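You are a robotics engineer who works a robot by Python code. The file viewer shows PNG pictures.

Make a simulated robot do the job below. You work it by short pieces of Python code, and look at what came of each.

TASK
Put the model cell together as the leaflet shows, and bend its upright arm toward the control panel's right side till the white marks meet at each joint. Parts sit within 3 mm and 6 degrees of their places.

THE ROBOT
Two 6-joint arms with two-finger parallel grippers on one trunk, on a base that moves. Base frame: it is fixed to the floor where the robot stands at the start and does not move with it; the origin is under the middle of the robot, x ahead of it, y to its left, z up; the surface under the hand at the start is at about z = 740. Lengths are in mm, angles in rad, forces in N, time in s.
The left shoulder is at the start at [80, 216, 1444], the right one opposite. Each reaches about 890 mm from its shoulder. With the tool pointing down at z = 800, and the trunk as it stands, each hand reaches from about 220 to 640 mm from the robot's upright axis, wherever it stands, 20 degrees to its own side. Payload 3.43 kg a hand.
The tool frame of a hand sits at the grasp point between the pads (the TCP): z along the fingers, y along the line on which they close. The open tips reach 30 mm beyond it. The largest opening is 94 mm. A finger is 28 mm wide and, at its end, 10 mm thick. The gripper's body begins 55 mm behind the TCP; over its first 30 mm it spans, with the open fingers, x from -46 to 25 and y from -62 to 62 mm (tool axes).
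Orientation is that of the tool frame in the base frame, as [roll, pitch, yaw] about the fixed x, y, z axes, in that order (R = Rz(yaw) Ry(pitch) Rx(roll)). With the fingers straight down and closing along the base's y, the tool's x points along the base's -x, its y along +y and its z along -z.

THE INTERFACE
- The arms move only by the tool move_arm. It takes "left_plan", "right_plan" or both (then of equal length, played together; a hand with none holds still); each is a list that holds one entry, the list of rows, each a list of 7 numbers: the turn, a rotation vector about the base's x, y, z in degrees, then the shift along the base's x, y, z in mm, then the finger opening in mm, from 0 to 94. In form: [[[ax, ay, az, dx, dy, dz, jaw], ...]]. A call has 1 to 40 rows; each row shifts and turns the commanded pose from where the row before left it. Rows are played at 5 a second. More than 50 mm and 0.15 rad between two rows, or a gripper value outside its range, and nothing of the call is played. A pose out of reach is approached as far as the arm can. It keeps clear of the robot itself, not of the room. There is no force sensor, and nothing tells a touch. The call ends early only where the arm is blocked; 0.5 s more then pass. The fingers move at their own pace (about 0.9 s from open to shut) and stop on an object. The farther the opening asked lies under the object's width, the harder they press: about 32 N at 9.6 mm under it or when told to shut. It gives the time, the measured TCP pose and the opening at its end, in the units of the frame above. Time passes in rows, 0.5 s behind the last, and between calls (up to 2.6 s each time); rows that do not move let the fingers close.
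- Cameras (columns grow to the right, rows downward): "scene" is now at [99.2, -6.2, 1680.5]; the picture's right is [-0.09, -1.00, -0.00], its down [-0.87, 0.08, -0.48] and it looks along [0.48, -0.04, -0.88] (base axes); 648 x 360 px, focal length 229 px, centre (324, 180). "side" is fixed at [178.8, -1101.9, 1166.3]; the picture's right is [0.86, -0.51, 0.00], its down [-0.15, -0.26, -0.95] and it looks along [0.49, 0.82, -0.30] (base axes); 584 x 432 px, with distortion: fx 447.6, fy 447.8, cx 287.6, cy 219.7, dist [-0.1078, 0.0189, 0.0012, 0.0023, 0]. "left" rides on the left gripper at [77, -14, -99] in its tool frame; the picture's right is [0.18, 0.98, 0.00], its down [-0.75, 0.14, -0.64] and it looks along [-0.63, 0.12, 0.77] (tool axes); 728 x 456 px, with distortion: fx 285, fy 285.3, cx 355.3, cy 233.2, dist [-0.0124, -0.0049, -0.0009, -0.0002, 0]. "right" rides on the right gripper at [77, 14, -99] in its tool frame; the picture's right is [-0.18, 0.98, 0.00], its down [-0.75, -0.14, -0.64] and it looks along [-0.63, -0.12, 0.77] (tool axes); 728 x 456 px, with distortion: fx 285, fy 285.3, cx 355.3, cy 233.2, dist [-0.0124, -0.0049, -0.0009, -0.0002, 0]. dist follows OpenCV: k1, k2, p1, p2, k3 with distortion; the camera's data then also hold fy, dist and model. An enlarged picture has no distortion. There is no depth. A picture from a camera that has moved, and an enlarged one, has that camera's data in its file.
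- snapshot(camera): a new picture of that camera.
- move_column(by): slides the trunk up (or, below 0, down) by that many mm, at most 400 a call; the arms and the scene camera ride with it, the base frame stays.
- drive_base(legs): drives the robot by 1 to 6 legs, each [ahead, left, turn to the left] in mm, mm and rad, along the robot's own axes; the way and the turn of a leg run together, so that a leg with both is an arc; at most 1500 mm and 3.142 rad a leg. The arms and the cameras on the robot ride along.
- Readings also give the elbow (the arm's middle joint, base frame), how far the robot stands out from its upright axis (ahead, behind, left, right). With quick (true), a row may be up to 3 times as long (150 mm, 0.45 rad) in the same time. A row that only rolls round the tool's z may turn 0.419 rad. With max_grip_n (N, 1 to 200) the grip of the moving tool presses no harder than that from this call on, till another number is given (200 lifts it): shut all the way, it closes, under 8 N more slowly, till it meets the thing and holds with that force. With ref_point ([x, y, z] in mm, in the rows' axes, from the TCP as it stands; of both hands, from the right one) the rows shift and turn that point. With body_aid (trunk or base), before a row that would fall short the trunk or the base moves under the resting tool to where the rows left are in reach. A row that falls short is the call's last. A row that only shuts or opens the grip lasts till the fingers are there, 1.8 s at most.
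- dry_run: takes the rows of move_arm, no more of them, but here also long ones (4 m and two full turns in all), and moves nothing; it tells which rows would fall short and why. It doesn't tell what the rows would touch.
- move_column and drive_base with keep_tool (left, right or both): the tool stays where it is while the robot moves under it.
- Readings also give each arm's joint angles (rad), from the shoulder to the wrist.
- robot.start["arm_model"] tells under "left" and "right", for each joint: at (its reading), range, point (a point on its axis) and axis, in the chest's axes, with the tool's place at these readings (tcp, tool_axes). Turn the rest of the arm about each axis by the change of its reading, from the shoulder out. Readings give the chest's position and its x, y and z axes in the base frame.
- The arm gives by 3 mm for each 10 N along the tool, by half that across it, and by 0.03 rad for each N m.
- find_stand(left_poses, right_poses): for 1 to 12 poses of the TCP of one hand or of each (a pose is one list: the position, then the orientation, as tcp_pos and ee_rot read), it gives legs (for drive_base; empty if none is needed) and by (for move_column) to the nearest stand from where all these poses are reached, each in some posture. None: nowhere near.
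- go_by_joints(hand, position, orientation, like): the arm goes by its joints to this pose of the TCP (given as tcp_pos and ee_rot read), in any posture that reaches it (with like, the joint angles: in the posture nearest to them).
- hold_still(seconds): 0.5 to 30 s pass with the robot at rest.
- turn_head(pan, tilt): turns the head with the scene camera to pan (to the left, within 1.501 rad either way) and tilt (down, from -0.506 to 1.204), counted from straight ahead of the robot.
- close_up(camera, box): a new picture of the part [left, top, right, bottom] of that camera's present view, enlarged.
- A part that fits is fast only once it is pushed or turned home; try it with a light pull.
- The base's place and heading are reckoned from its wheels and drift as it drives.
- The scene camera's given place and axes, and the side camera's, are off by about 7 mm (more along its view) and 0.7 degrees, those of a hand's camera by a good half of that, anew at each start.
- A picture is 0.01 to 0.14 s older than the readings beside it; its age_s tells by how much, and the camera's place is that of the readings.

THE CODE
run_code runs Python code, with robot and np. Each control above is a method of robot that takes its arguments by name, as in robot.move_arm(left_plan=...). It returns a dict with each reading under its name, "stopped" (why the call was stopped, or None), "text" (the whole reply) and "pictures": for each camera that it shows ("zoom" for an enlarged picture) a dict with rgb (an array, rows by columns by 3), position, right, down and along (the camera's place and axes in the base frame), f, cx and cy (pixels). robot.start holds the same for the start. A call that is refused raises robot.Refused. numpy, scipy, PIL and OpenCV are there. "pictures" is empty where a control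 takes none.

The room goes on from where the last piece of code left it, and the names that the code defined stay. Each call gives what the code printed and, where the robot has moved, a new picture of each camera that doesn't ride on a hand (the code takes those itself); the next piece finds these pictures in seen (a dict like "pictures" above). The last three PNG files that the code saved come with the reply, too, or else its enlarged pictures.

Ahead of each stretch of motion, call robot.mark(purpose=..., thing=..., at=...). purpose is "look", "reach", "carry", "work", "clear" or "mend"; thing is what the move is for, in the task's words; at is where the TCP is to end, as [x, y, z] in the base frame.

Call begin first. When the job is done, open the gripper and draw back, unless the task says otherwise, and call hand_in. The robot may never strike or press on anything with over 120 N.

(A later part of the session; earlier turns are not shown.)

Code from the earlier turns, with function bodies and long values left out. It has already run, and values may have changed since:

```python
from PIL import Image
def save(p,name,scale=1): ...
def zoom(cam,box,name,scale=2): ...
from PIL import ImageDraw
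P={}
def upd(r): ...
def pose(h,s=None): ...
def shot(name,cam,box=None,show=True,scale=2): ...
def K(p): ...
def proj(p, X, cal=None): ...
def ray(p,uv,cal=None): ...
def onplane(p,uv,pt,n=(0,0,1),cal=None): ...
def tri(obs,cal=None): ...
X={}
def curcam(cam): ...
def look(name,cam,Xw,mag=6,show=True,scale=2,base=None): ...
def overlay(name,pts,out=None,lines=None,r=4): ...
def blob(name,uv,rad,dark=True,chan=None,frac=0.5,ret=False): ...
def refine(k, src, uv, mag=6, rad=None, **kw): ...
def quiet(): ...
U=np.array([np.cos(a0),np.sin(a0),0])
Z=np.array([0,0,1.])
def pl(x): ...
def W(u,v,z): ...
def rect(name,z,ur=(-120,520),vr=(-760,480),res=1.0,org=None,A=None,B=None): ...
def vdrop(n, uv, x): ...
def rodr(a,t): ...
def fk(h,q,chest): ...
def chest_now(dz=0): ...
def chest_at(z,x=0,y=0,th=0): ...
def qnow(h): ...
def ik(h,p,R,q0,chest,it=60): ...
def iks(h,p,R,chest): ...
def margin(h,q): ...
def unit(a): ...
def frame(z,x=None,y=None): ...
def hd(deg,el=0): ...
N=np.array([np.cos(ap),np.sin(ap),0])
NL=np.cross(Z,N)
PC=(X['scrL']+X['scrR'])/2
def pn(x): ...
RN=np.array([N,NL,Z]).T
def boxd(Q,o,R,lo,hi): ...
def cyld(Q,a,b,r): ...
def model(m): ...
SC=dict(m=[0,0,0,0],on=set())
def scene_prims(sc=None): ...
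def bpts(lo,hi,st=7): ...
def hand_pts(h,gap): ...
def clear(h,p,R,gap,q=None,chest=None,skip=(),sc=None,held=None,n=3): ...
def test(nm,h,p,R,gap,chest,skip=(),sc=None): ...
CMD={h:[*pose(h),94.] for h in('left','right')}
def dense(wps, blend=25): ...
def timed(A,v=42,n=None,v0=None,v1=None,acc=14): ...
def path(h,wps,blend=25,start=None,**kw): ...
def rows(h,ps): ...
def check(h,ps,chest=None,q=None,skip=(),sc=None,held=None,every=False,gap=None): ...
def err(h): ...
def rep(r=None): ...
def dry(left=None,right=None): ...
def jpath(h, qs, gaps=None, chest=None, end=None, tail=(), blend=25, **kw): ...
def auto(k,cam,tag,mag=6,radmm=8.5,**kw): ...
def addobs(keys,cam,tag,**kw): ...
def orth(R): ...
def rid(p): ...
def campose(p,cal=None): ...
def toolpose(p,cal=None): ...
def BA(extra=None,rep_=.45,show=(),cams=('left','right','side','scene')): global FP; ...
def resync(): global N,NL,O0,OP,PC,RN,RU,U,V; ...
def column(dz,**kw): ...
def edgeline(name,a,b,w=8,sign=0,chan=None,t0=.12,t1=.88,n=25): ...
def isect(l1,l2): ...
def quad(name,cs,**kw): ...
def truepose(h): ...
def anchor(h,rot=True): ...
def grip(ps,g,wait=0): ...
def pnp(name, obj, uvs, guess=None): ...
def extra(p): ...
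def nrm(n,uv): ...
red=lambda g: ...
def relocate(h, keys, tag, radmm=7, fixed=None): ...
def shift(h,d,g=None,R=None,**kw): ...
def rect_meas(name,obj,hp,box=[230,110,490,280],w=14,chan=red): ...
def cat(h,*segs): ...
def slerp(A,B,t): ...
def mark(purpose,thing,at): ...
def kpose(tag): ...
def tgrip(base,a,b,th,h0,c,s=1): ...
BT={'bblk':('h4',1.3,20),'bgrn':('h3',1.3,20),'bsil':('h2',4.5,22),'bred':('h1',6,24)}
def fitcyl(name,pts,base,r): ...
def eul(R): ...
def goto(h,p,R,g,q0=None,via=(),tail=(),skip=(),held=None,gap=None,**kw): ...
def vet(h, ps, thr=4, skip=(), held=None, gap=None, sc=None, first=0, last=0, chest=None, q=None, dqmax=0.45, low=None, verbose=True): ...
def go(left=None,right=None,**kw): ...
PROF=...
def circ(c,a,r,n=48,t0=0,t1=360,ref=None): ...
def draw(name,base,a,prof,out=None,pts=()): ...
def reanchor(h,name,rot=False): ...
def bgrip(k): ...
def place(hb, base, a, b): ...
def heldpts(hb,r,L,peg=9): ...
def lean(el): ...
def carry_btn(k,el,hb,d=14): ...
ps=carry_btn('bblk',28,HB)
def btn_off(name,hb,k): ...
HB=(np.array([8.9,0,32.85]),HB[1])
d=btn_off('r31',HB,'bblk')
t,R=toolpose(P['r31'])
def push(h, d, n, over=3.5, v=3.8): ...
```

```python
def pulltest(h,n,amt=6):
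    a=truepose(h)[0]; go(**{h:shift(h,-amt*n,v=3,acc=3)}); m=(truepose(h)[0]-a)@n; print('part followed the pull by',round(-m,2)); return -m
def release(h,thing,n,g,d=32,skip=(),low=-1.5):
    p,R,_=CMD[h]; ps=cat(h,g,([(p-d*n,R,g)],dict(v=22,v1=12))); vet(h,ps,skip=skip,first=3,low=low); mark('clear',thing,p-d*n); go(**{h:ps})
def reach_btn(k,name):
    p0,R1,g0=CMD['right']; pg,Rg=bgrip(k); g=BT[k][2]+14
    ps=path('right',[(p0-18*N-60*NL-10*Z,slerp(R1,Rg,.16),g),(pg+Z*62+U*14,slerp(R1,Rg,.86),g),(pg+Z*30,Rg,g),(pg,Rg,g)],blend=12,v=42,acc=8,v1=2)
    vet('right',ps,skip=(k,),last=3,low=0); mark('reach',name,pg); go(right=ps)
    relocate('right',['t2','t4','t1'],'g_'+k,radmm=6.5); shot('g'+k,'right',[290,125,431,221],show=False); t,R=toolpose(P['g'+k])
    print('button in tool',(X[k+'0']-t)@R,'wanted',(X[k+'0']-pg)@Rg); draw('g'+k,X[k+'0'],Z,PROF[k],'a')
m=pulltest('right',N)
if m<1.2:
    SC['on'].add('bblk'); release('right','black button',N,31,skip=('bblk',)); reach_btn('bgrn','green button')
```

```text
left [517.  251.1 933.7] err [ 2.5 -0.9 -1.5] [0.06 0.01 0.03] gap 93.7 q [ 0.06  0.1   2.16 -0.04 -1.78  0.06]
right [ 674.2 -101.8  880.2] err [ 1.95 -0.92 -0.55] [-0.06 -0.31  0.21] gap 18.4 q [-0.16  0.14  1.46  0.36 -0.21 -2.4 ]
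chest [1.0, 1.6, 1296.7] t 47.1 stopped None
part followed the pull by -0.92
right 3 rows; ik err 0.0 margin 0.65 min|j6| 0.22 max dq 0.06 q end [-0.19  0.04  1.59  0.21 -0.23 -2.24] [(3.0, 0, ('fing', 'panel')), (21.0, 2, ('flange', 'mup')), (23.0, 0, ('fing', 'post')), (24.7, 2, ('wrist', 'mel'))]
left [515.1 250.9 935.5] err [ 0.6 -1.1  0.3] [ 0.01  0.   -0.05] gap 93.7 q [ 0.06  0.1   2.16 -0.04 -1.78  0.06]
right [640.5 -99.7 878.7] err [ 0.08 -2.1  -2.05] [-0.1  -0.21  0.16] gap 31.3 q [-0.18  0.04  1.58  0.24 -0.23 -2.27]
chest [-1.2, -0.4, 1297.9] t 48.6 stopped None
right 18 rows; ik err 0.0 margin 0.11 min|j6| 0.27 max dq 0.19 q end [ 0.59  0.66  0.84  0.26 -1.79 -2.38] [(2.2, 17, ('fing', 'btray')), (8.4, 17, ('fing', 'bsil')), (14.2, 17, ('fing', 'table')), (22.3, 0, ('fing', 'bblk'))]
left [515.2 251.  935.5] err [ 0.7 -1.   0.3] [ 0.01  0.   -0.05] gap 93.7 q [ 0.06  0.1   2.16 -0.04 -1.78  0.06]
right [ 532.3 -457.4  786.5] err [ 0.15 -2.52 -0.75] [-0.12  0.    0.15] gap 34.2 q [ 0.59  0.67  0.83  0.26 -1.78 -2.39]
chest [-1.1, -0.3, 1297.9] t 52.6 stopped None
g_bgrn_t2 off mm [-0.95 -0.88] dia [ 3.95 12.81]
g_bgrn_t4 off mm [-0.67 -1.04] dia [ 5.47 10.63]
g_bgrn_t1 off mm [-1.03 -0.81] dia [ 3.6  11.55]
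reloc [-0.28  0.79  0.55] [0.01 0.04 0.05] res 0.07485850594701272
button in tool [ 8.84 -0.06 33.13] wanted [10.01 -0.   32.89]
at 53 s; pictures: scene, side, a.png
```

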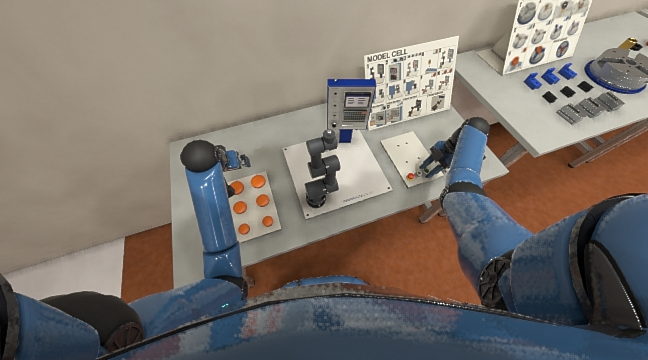

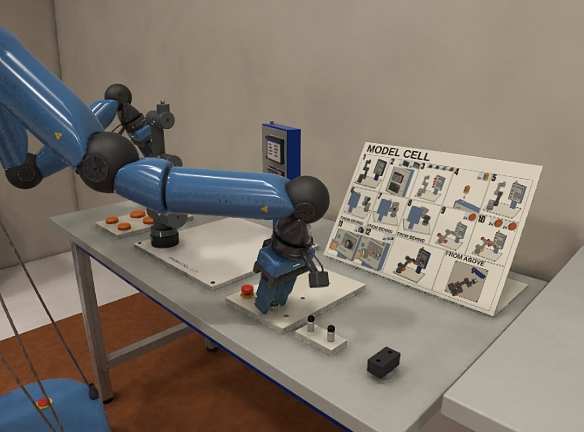

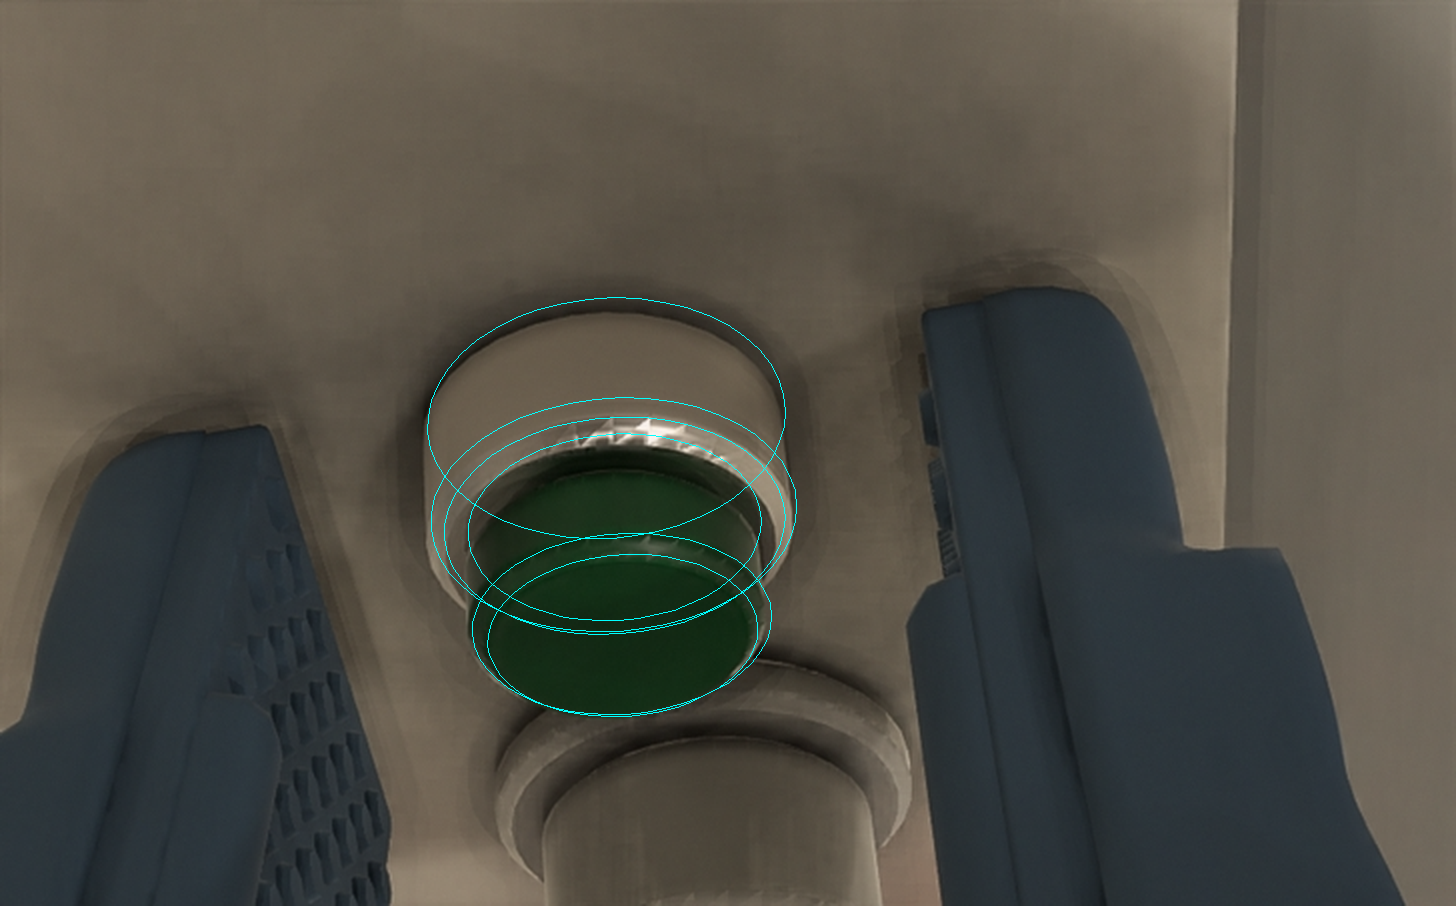

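```python
def take_btn(k,name,el,lms):
    global HB,D
    t,R=toolpose(P['g'+k]); b=(X[k+'0']-t)@R; HB=(np.array([b[0],0,b[2]]),unit((Z@R)*[1,0,1]))
    p,R,_=CMD['right']; st=list(CMD['right']); CMD['right']=[p,R,BT[k][2]-11]
    ps=carry_btn(k,el,HB); CMD['right']=st
    mark('carry',name,ps[-1][0]+14*N); go(right=[(p,R,BT[k][2]-11)]+ps)
    relocate('right',lms,'p_'+k,radmm=6.5); shot('p'+k,'right',[290,125,431,221],show=False); D=btn_off('p'+k,HB,k)
    t,R=toolpose(P['p'+k]); pr=[(-7,4),(0.7,PROF[k][0][1]),PROF[k][-2],PROF[k][-1]]
    overlay('p'+k,[],'a',[circ(t+R@(HB[0]+HB[1]*h),R@HB[1],r) for h,r in pr]+[circ(X[BT[k][0]],N,4.6)])
take_btn('bgrn','green button',12,['h1','h2'])
```

```text
right 19 rows; ik err 0.0 margin 0.14 min|j6| 0.22 max dq 0.21 q end [-0.15  0.09  1.58  0.59 -0.22 -2.35] [(-4.0, 0, ('held', 'btray')), (3.7, 0, ('fing', 'bsil')), (5.0, 18, ('held', 'panel')), (6.0, 0, ('fing', 'btray'))]
left [515.1 251.  935.5] err [ 0.6 -1.   0.3] [ 0.01  0.   -0.05] gap 93.7 q [ 0.06  0.1   2.16 -0.04 -1.78  0.06]
right [ 660.7 -102.1  919.9] err [ 0.44 -1.45  0.04] [-0.14 -0.35 -0.07] gap 18.3 q [-0.15  0.09  1.58  0.62 -0.21 -2.4 ]
chest [-1.2, -0.3, 1297.9] t 57.6 stopped None
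p_bgrn_h1 off mm [-0.33  0.48] dia [ 5.47 11.07]
p_bgrn_h2 off mm [-0.79  0.23] dia [6.13 9.42]
reloc [-0.42 -0.63 -0.86] [ 0.05  0.05 -0.01] res 0.09395253439615717
base off N,NL,Z [-13.71  -0.5   -0.1 ] axis tilt deg [-0.1  -0.29]
at 58 s; pictures: scene, side, a.png
```

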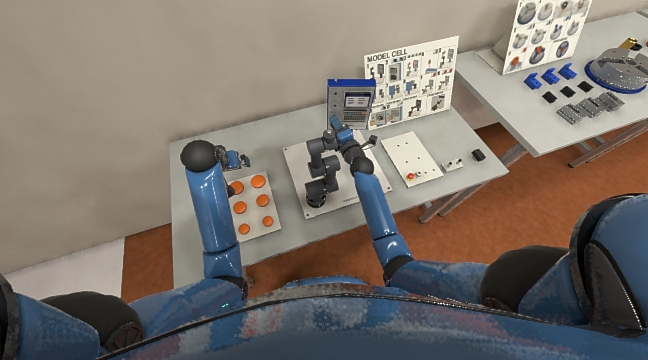

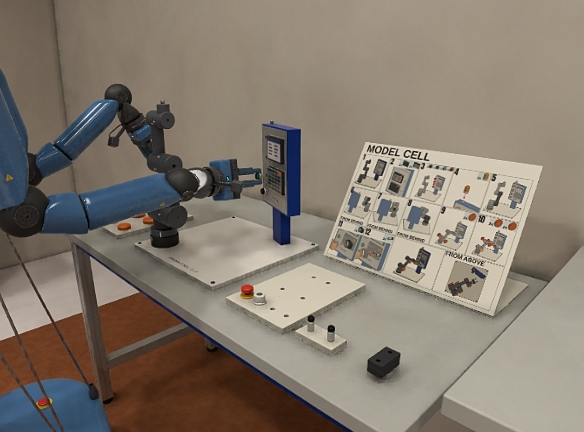

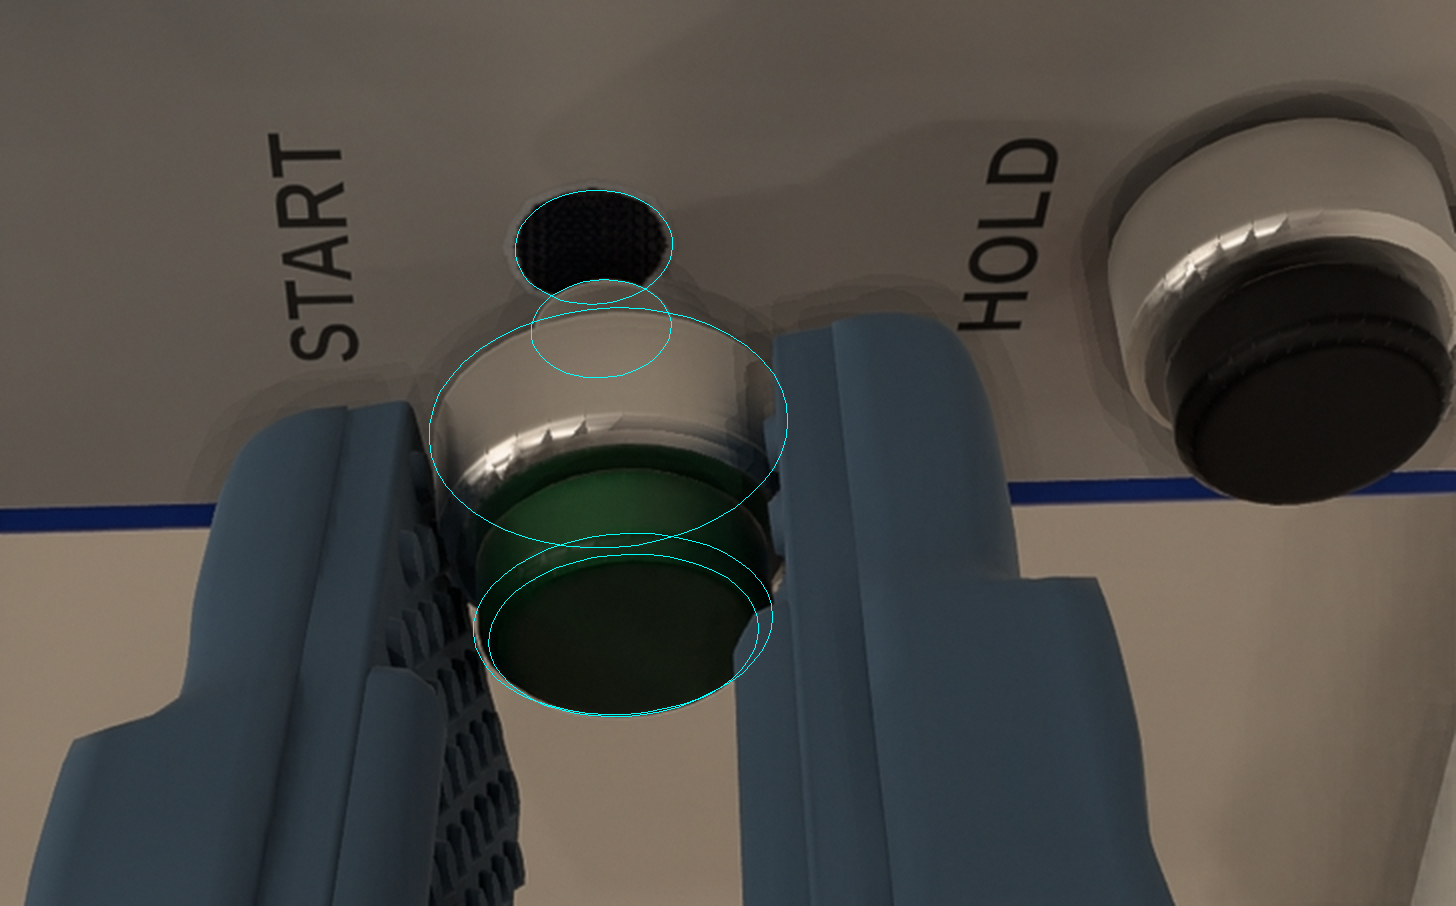

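```python
def pulltest(h,n,amt=6):
    a=pose(h)[0]; go(**{h:shift(h,-amt*n,v=3,acc=3)}); m=(pose(h)[0]-a)@n; print('part followed the pull by',round(-m,2)); return -m
def seat_btn(k,name,lms,fixed=None):
    mark('work',name,CMD['right'][0]-D); go(right=push('right',D,N))
    relocate('right',lms,'s_'+k,radmm=6.5,fixed=fixed); d=btn_off('s_'+k+'_'+lms[0],HB,k); assert abs(d@N)<1.2,'not home'
    assert pulltest('right',N)<1.0,'comes out'
    SC['on'].add(k)
seat_btn('bgrn','green button',['h1','h2'])
release('right','green button',N,28,skip=('bgrn',)); reach_btn('bsil','silver knob')
```

```text
left [515.4 252.5 934. ] err [ 0.9  0.5 -1.2] [ 0.01  0.   -0.05] gap 93.7 q [ 0.06  0.1   2.16 -0.04 -1.78  0.06]
right [ 675.1 -103.1  919.7] err [-2.33 -1.18 -0.26] [-0.18 -0.19  0.07] gap 18.3 q [-0.14  0.13  1.53  0.69 -0.22 -2.46]
chest [-1.5, 0.8, 1298.1] t 59.0 stopped None
s_bgrn_h1 off mm [0.34 0.07] dia [ 5.01 11.08]
s_bgrn_h2 off mm [-0.06 -0.04] dia [5.64 9.4 ]
reloc [-0.51 -0.46 -0.23] [0.04 0.01 0.  ] res 0.06041660822956593
base off N,NL,Z [0.13 0.19 0.27] axis tilt deg [-0.26 -0.32]
left [516.4 251.7 933.9] err [ 1.9 -0.3 -1.3] [0. 0. 0.] gap 93.7 q [ 0.06  0.1   2.16 -0.04 -1.78  0.06]
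right [ 675.1 -103.   919.7] err [ 3.64 -1.7  -0.26] [-0.1  -0.28  0.15] gap 18.3 q [-0.14  0.13  1.54  0.68 -0.21 -2.44]
chest [0.9, 1.1, 1298.1] t 59.8 stopped None
part followed the pull by 0.01
right 3 rows; ik err 0.0 margin 0.6 min|j6| 0.22 max dq 0.07 q end [-0.17  0.03  1.65  0.51 -0.22 -2.28] [(3.8, 0, ('fing', 'panel')), (6.4, 0, ('fing', 'bblk')), (17.5, 0, ('fing', 'keypad')), (24.8, 2, ('flange', 'mel'))]
left [515.  252.1 935.5] err [0.5 0.1 0.3] [0.06 0.01 0.03] gap 93.7 q [ 0.06  0.1   2.16 -0.04 -1.78  0.06]
right [638.8 -99.3 919.5] err [-0.83 -1.28 -0.46] [-0.1  -0.28  0.15] gap 28.2 q [-0.16  0.03  1.65  0.55 -0.21 -2.32]
chest [-1.6, 0.7, 1296.7] t 61.3 stopped None
right 18 rows; ik err 0.0 margin 0.05 min|j6| 0.26 max dq 0.19 q end [ 0.54  0.56  1.04  0.28 -1.87 -2.32] [(5.4, 17, ('fing', 'btray')), (9.5, 17, ('fing', 'bred')), (17.4, 17, ('fing', 'table')), (23.0, 0, ('fing', 'bgrn'))]
left [515.4 252.1 935.2] err [0.9 0.1 0. ] [-0.01  0.11  0.06] gap 93.7 q [ 0.06  0.1   2.16 -0.04 -1.78  0.06]
right [ 523.4 -420.7  789.8] err [-0.03 -0.49 -0.65] [-0.01 -0.2  -0.11] gap 35.4 q [ 0.55  0.56  1.04  0.28 -1.87 -2.32]
chest [-1.1, 0.7, 1296.7] t 65.4 stopped None
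g_bsil_t2 off mm [-0.83 -0.69] dia [ 4.41 14.59]
g_bsil_t4 off mm [-0.71 -0.76] dia [ 6.38 11.81]
g_bsil_t1 off mm [-0.87 -0.73] dia [ 4.05 12.59]
reloc [-0.49  0.4   0.44] [0.03 0.01 0.03] res 0.038575045171682136
button in tool [10.98  0.76 36.67] wanted [11.21 -0.   35.86]
at 65 s; pictures: scene, side, a.png
```

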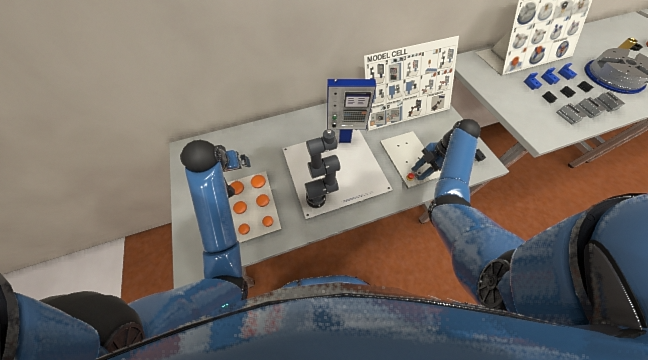

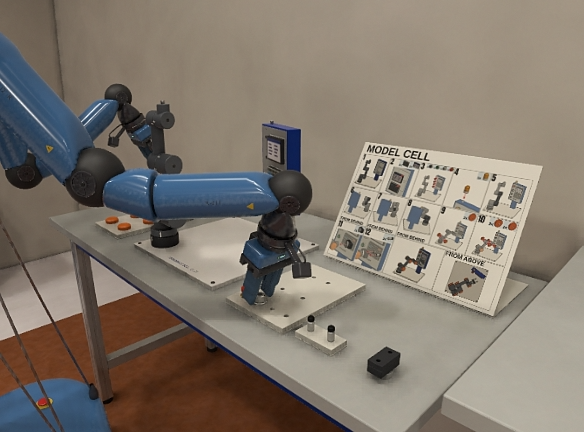

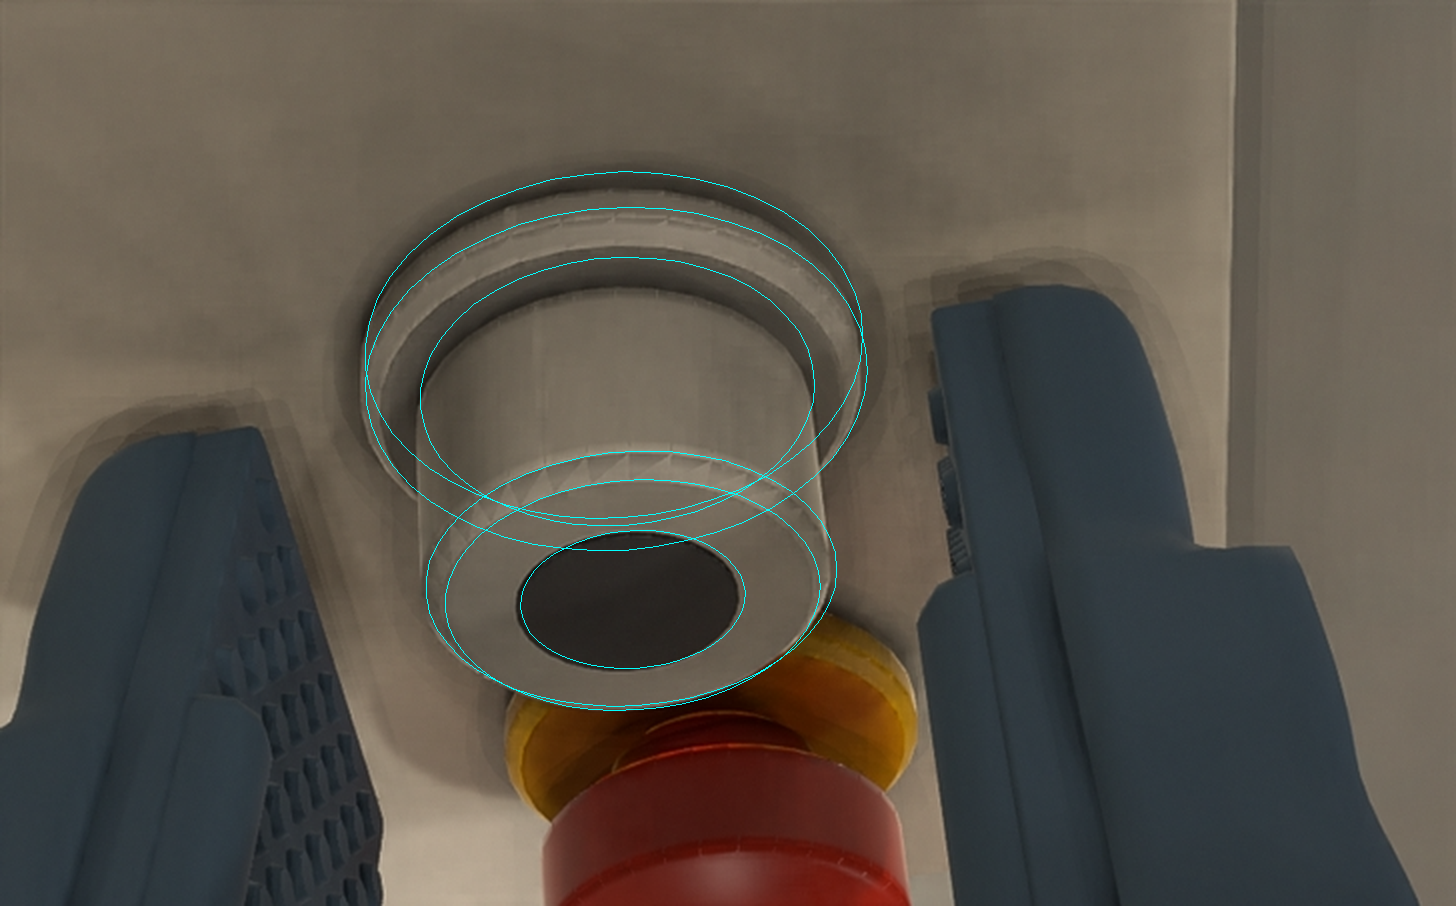

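```python
take_btn('bsil','silver knob',8,['h1'])
```

```text
right 19 rows; ik err 0.0 margin 0.09 min|j6| 0.31 max dq 0.2 q end [-0.15  0.08  1.72  0.41 -0.31 -2.1 ] [(-4.9, 0, ('held', 'btray')), (4.7, 0, ('fing', 'bred')), (5.0, 18, ('held', 'panel')), (7.1, 0, ('held', 'table'))]
left [515.2 252.2 935.3] err [0.7 0.2 0.1] [ 0.01 -0.06  0.17] gap 93.7 q [ 0.06  0.1   2.16 -0.04 -1.78  0.06]
right [ 657.2 -101.4  966.8] err [ 0.95 -1.8   0.51] [-0.09 -0.22  0.16] gap 20.7 q [-0.15  0.09  1.72  0.43 -0.31 -2.13]
chest [-1.3, 0.8, 1296.7] t 70.3 stopped None
p_bsil_h1 off mm [-0.14 -0.2 ] dia [6.13 9.56]
reloc [-0.08  0.14 -0.09] [-0.01  0.    0.01] res 0.0035326240691354554
base off N,NL,Z [-12.87  -1.5    0.32] axis tilt deg [-0.17 -0.33]
at 70 s; pictures: scene, side, a.png
```

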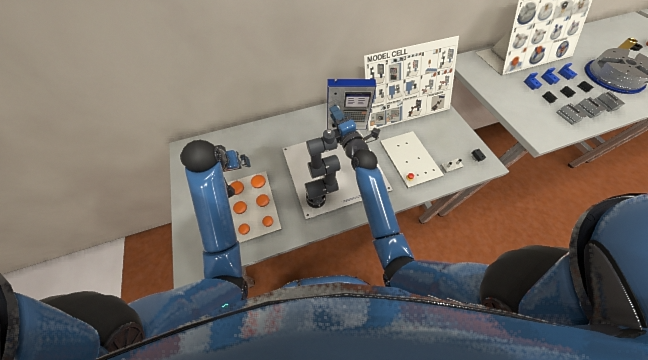

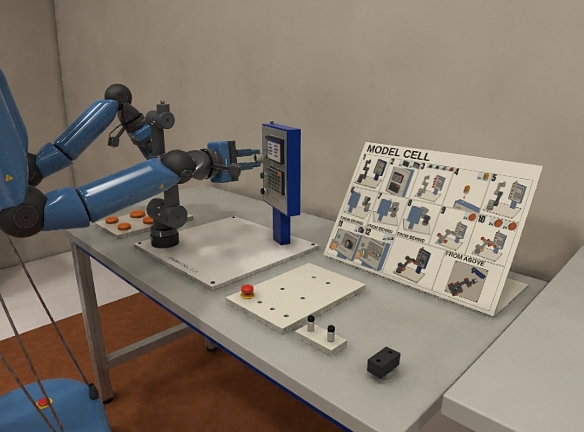

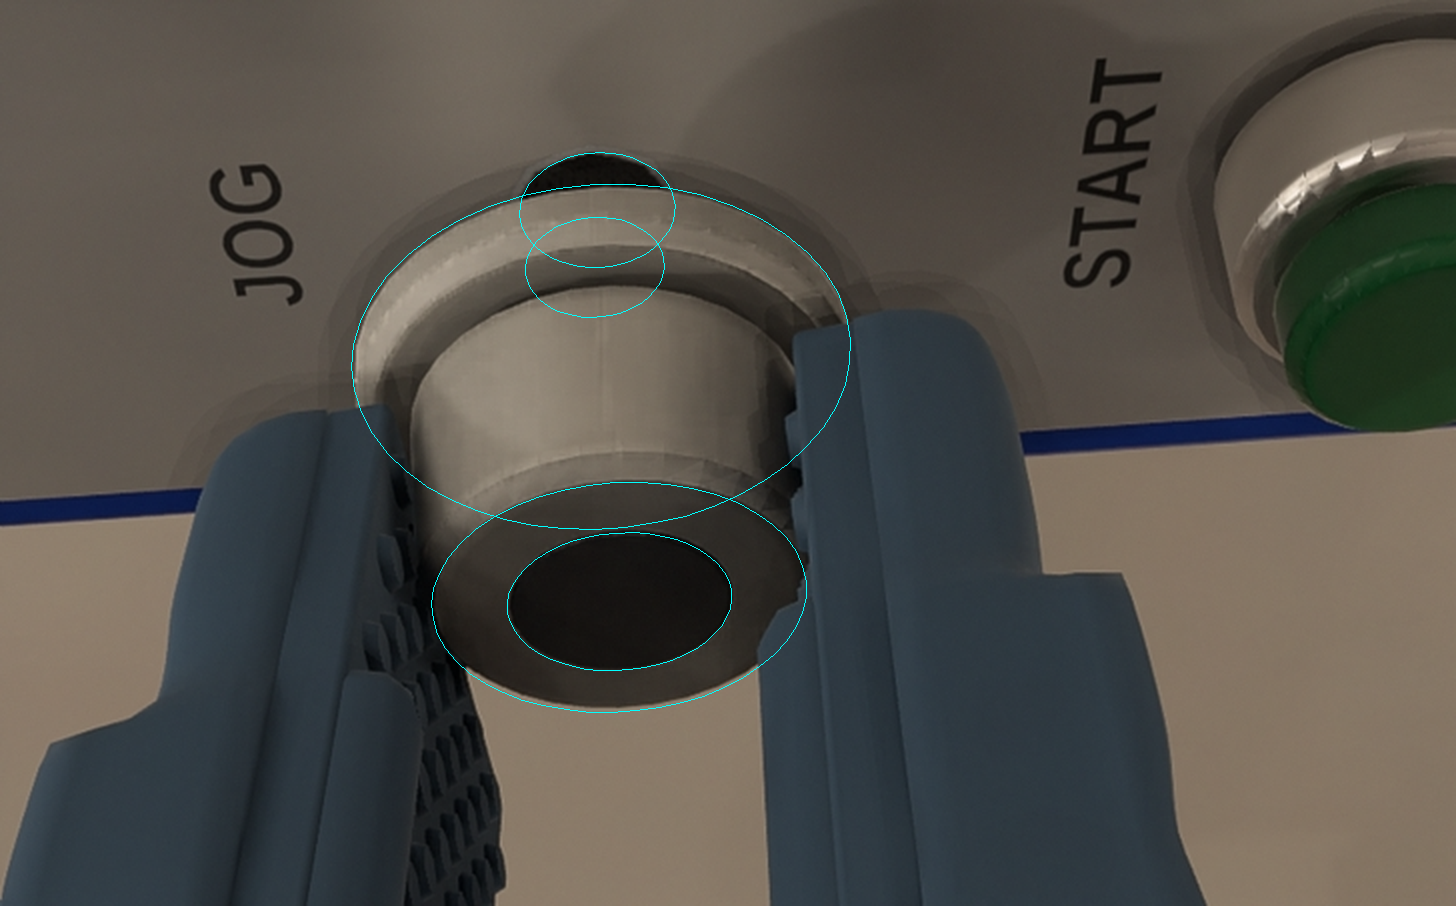

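```python
def crop(name,cx,cy,w,h,out,k=3):
    im=Image.open(name+'.png'); im.crop((int(cx-w/2),int(cy-h/2),int(cx+w/2),int(cy+h/2))).resize((w*k,h*k),Image.LANCZOS).save(out+'.png')
def overlay_big(name,center,lines,out,w=300,h=200,k=4,pts=()):
    p=P[name]; s=p['scale']; u,v=proj(p,center); x0,y0=int((u-w/2)/s),int((v-h/2)/s)
    im=Image.fromarray(p['rgb']).crop((x0,y0,x0+w//s,y0+h//s)).resize((w*k,h*k),Image.BICUBIC); d=ImageDraw.Draw(im)
    for l in lines: d.line([tuple(a) for a in (proj(p,np.array(l,float))-[x0*s,y0*s])*k],fill=(0,255,255))
    for x in pts: a,b=(proj(p,np.array(x,float))-[x0*s,y0*s])*k; d.line([a-5,b,a+5,b],fill=(0,255,0)); d.line([a,b-5,a,b+5],fill=(0,255,0))
    im.save(out+'.png')
def side_btn(k,pr):
    t,R=toolpose(P['p'+k]); look('sd','side',X[BT[k][0]]-14*N,6,show=False)
    overlay_big('sd',X[BT[k][0]]-14*N,[circ(t+R@(HB[0]+HB[1]*h),R@HB[1],r) for h,r in pr]+[circ(X[BT[k][0]],N,4.6)],'a')
side_btn('bsil',[(-8,3.2),(0.7,14),(17,10),(17,6)])
```

```text
at 70 s; pictures: a.png
```

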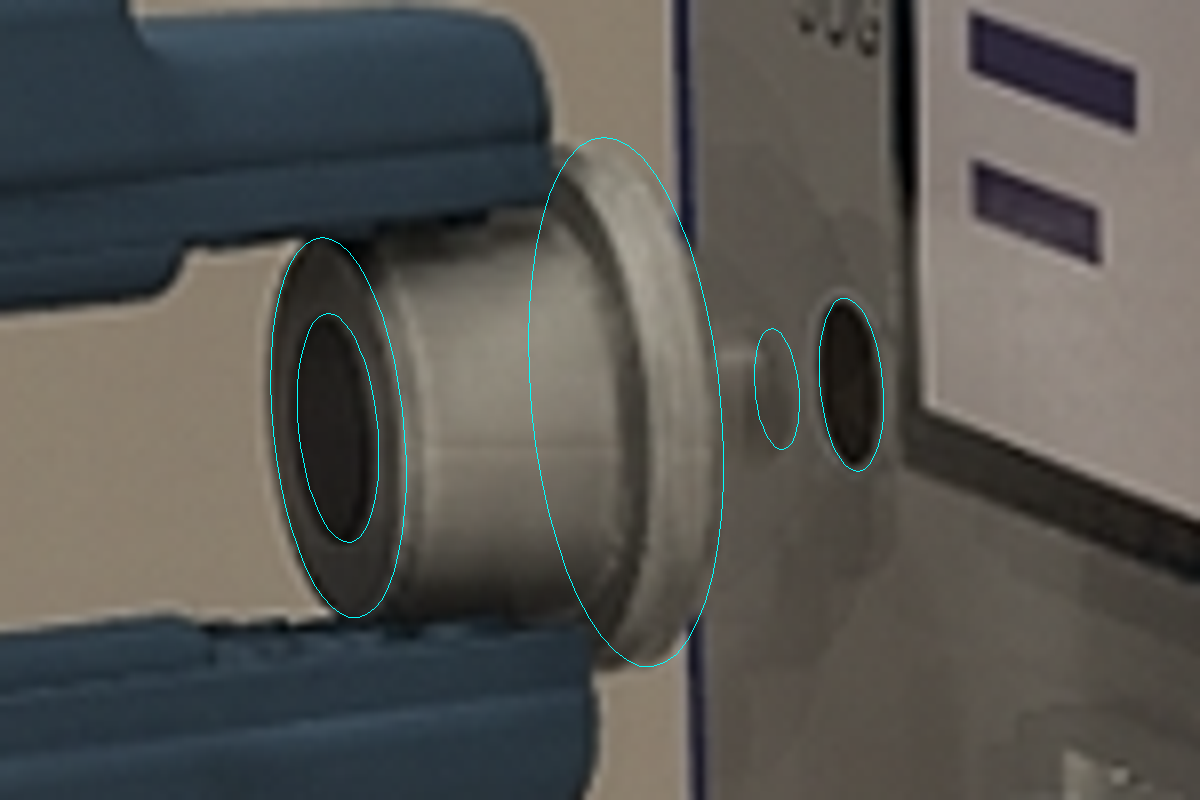

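```python
D=-13.0*N-1.25*NL+.3*Z
seat_btn('bsil','silver knob',['h1'])
release('right','silver knob',N,32,skip=('bsil',)); reach_btn('bred','red button')
```

```text
left [514.3 251.7 936. ] err [-0.2 -0.3  0.8] [ 0.01 -0.06 -0.06] gap 93.7 q [ 0.06  0.1   2.16 -0.04 -1.78  0.06]
right [ 671.8 -101.8  966.8] err [-0.99 -1.75  0.81] [-0.09 -0.22  0.04] gap 20.7 q [-0.14  0.13  1.67  0.46 -0.3  -2.15]
chest [-3.0, 0.7, 1297.5] t 71.6 stopped None
s_bsil_h1 off mm [-0.09 -0.45] dia [5.75 9.58]
reloc [-0.25  0.28 -0.02] [-0.01 -0.    0.02] res 0.008718929397413406
base off N,NL,Z [0.47 0.64 0.35] axis tilt deg [ 0.02 -0.29]
left [517.4 251.1 933.4] err [ 2.9 -0.9 -1.8] [-0.05 -0.01  0.03] gap 93.7 q [ 0.06  0.1   2.16 -0.04 -1.78  0.06]
right [ 671.5 -101.9  966.8] err [ 4.68 -2.47  0.81] [-0.06 -0.33  0.06] gap 20.7 q [-0.14  0.12  1.68  0.46 -0.3  -2.15]
chest [0.8, 0.7, 1297.4] t 72.4 stopped None
part followed the pull by 0.29
right 3 rows; ik err 0.0 margin 0.78 min|j6| 0.31 max dq 0.05 q end [-0.17  0.02  1.79  0.34 -0.31 -2.03] [(8.6, 0, ('fing', 'panel')), (10.3, 0, ('fing', 'bgrn')), (18.9, 2, ('body', 'mel')), (20.9, 2, ('flange', 'mel'))]
left [515.4 252.7 935.4] err [0.9 0.7 0.2] [0.05 0.07 0.09] gap 93.7 q [ 0.06  0.1   2.16 -0.04 -1.78  0.06]
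right [635.2 -96.9 964.7] err [ 0.21 -0.75 -1.29] [-0.09 -0.22  0.04] gap 31.3 q [-0.17  0.03  1.78  0.36 -0.31 -2.06]
chest [-0.5, 1.2, 1297.6] t 73.9 stopped None
right 18 rows; ik err 0.0 margin 0.01 min|j6| 0.35 max dq 0.18 q end [ 0.5   0.47  1.19  0.3  -1.91 -2.25] [(6.9, 17, ('fing', 'btray')), (18.9, 17, ('fing', 'table')), (20.0, 0, ('body', 'mel')), (25.1, 0, ('fing', 'bsil'))]
left [515.6 252.6 935.3] err [1.1 0.6 0.1] [0.05 0.07 0.09] gap 93.7 q [ 0.06  0.1   2.16 -0.04 -1.78  0.06]
right [ 515.7 -387.4  791.2] err [ 0.99 -1.86 -0.75] [ 0.07 -0.29  0.02] gap 37.9 q [ 0.5   0.47  1.19  0.3  -1.91 -2.25]
chest [-0.2, 1.2, 1297.6] t 77.9 stopped None
t2 out of view
g_bred_t4 off mm [-1.55 -2.11] dia [ 7.06 14.79]
g_bred_t1 off mm [-2.07 -1.39] dia [ 4.46 14.36]
reloc [-0.23  1.58  0.2 ] [0.03 0.02 0.07] res 0.03267311564593056
button in tool [10.25  1.54 38.05] wanted [11.78 -0.   37.25]
at 78 s; pictures: scene, side, a.png
```

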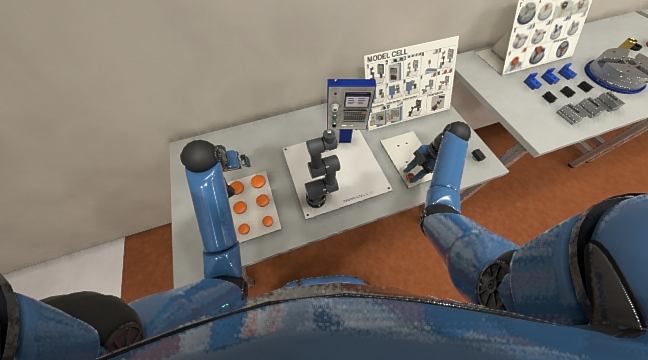

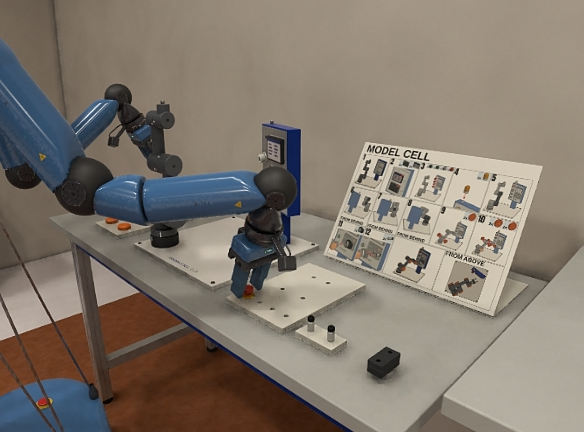

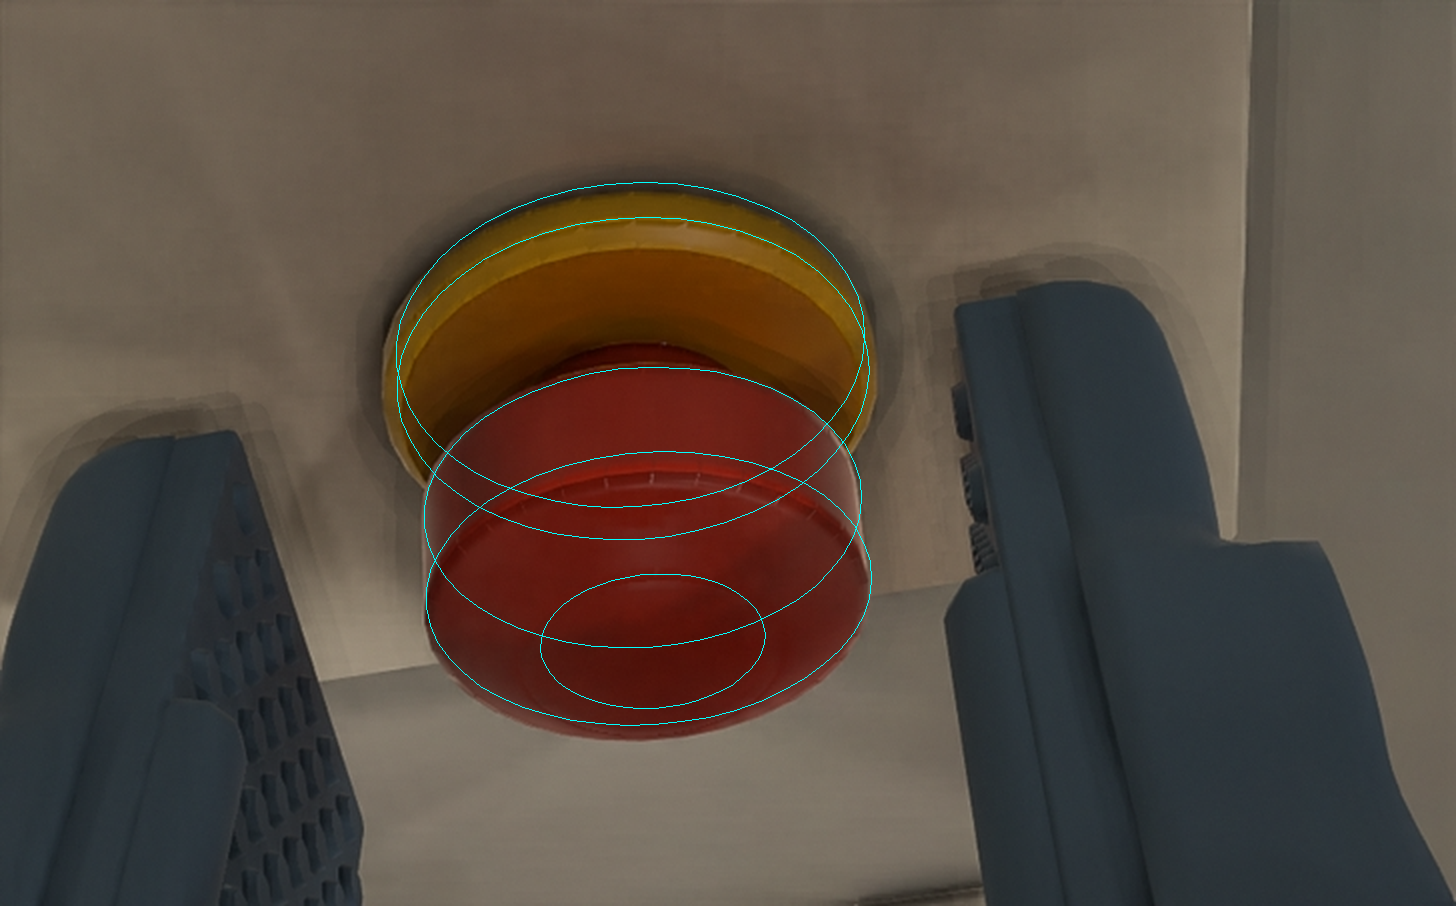

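```python
PROF['bred']=[(0,14),(2.5,14),(11.3,12),(18.2,12),(21,6)]
k='bred'; t,R=toolpose(P['g'+k]); b=(X[k+'0']-t)@R; HB=(np.array([b[0],0,b[2]]),unit((Z@R)*[1,0,1]))
p,R,g=CMD['right']; st=list(CMD['right']); p1=p+1.3*R[:,1]; CMD['right']=[p1,R,13]
p0=p1; pp,Rp=place(HB,X['h1']-14*N,-N,lean(0)); g=13
ps=cat('right',([(p0+Z*14,R,g)],dict(v=7,acc=5,v0=3,v1=7)),([(p0+Z*55+U*22,slerp(R,Rp,.18),g),(pp-45*N-70*NL-30*Z,slerp(R,Rp,.84),g),(pp-30*N,Rp,g),(pp,Rp,g)],dict(blend=14,v=42,acc=10,v0=9)))
CMD['right']=st
vet('right',ps,skip=(k,),held=heldpts(HB,14,18),gap=24,first=4,low=-10,thr=3)
mark('carry','red button',pp+14*N); go(right=[(p1,R,st[2]),(p1,R,13)]+ps)
X['dot']=X['h2']-17*N
shot('pbred','right',[200,20,520,221])
```

```text
right 19 rows; ik err 0.0 margin 0.05 min|j6| 0.38 max dq 0.19 q end [-0.15  0.1   1.83  0.37 -0.38 -1.92] [(-4.6, 0, ('held', 'btray')), (5.0, 18, ('held', 'panel')), (7.4, 0, ('held', 'table')), (10.5, 0, ('fing', 'btray'))]
left [515.8 252.6 935.1] err [ 1.3  0.6 -0.1] [-0.01  0.06  0.  ] gap 93.7 q [ 0.06  0.1   2.16 -0.04 -1.78  0.06]
right [ 655.3 -100.7 1016.1] err [ 0.15  0.09 -0.69] [-0.19 -0.16 -0.13] gap 22.3 q [-0.15  0.1   1.83  0.36 -0.38 -1.92]
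chest [0.2, 0.8, 1297.6] t 82.9 stopped None
at 83 s; pictures: scene, side, pbred.png
```

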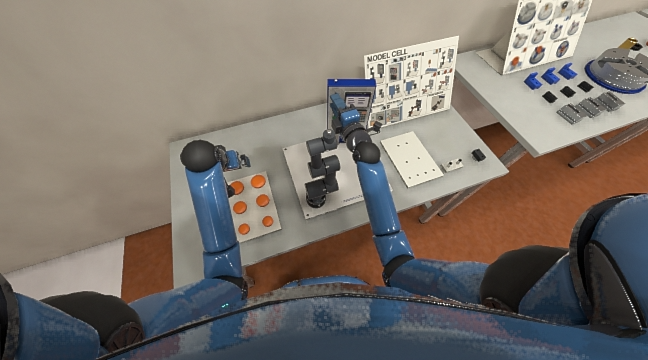

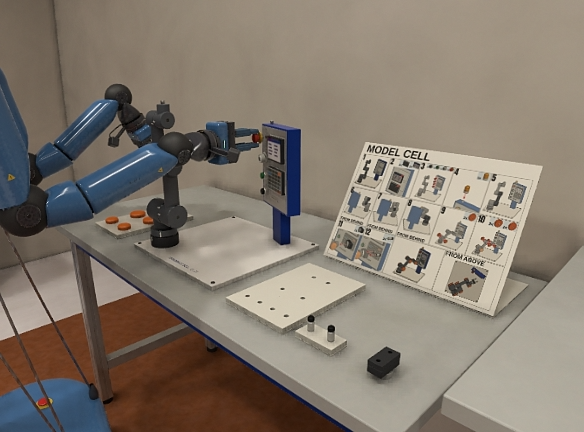

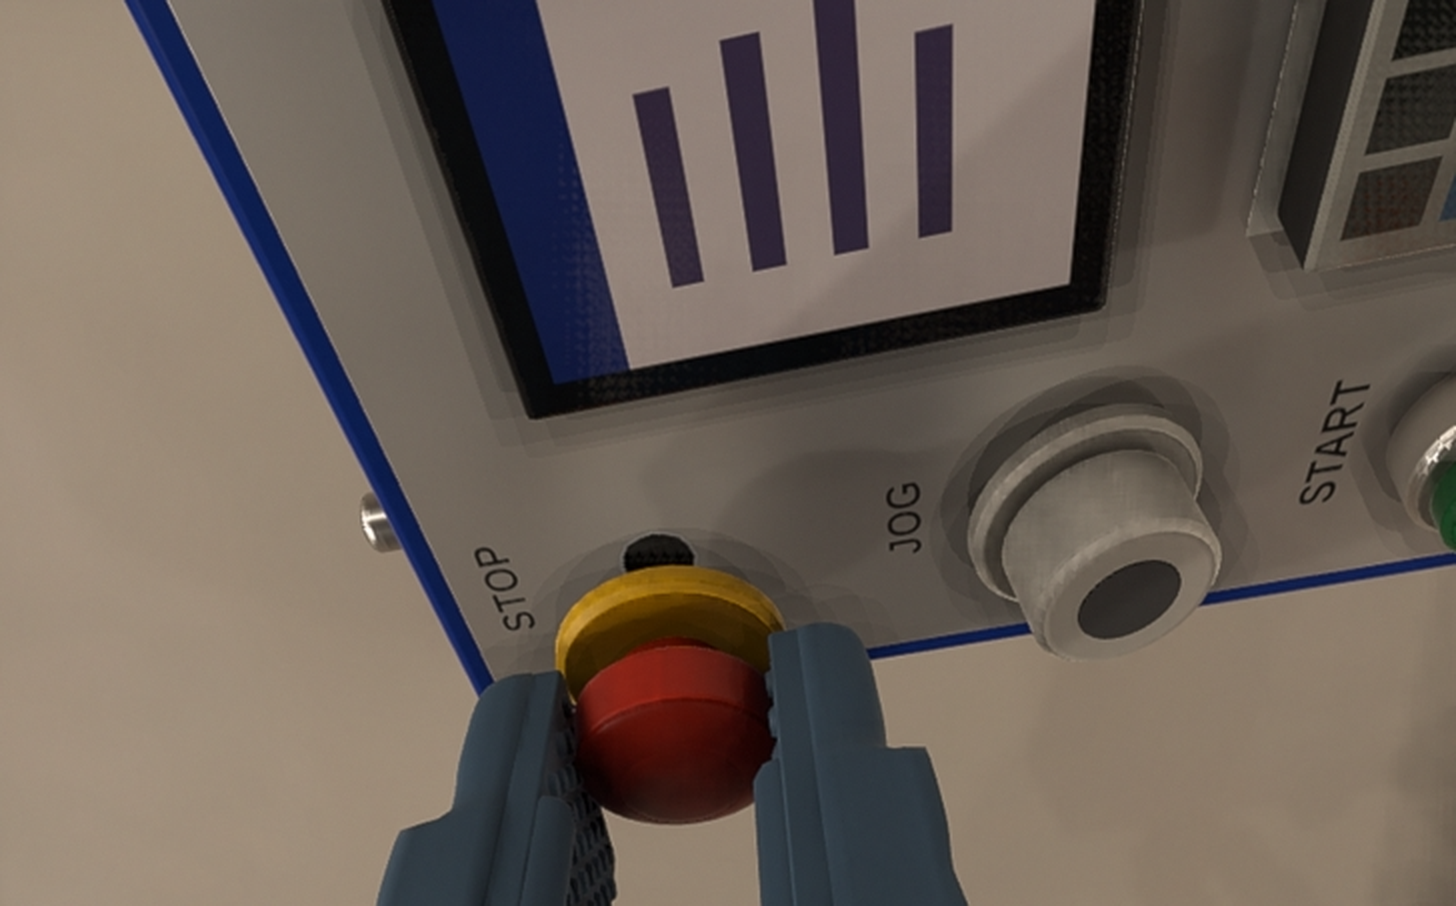

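```python
X['swT']=PC+37.8*NL+17.4*Z-10*N; X['swB']=PC+37.8*NL-24.9*Z-10*N
relocate('right',['dot'],'p_bred',radmm=8,fixed=[('swT',('pbred',(630,369))),('swB',('pbred',(1070,284))),('fkTL',('pbred',(1246,237)))])
shot('pbred','right',[290,125,431,221],show=False); D=btn_off('pbred',HB,'bred'); t,R=toolpose(P['pbred'])
overlay('pbred',[],'a',[circ(t+R@(HB[0]+HB[1]*h),R@HB[1],r) for h,r in [(-7,4),(.7,14),(11.3,12),(18.2,12)]]+[circ(X['h1'],N,4.6)])
```

```text
p_bred_dot off mm [3.   0.64] dia [ 7.29 12.95]
reloc [-0.02 -0.24  0.12] [ 0.04 -0.   -0.09] res 2.5891590736618673
base off N,NL,Z [-13.28   0.72  -0.62] axis tilt deg [ 0.11 -0.21]
at 83 s; pictures: a.png
```

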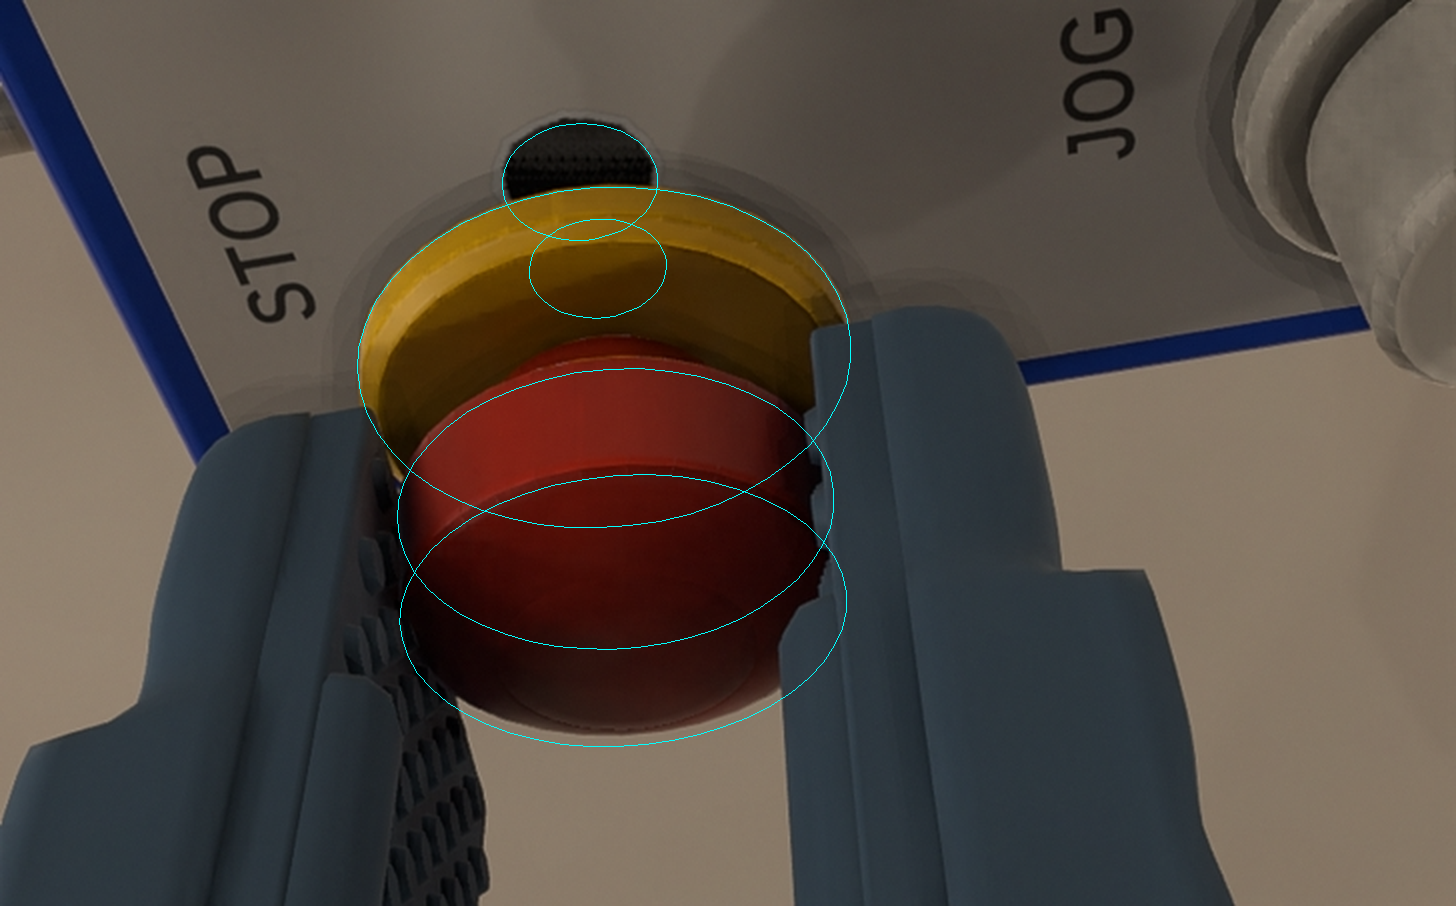

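```python
shot('k1','right',[380,85,520,175],show=False)
overlay('k1',[],'a',[circ(X['h2']-N*h,N,r) for h,r in [(.7,14),(17,10),(17,6)]])
print(proj(P['k1'],X['dot']))
```

```text
[668.8  673.34]
at 83 s; pictures: a.png
```

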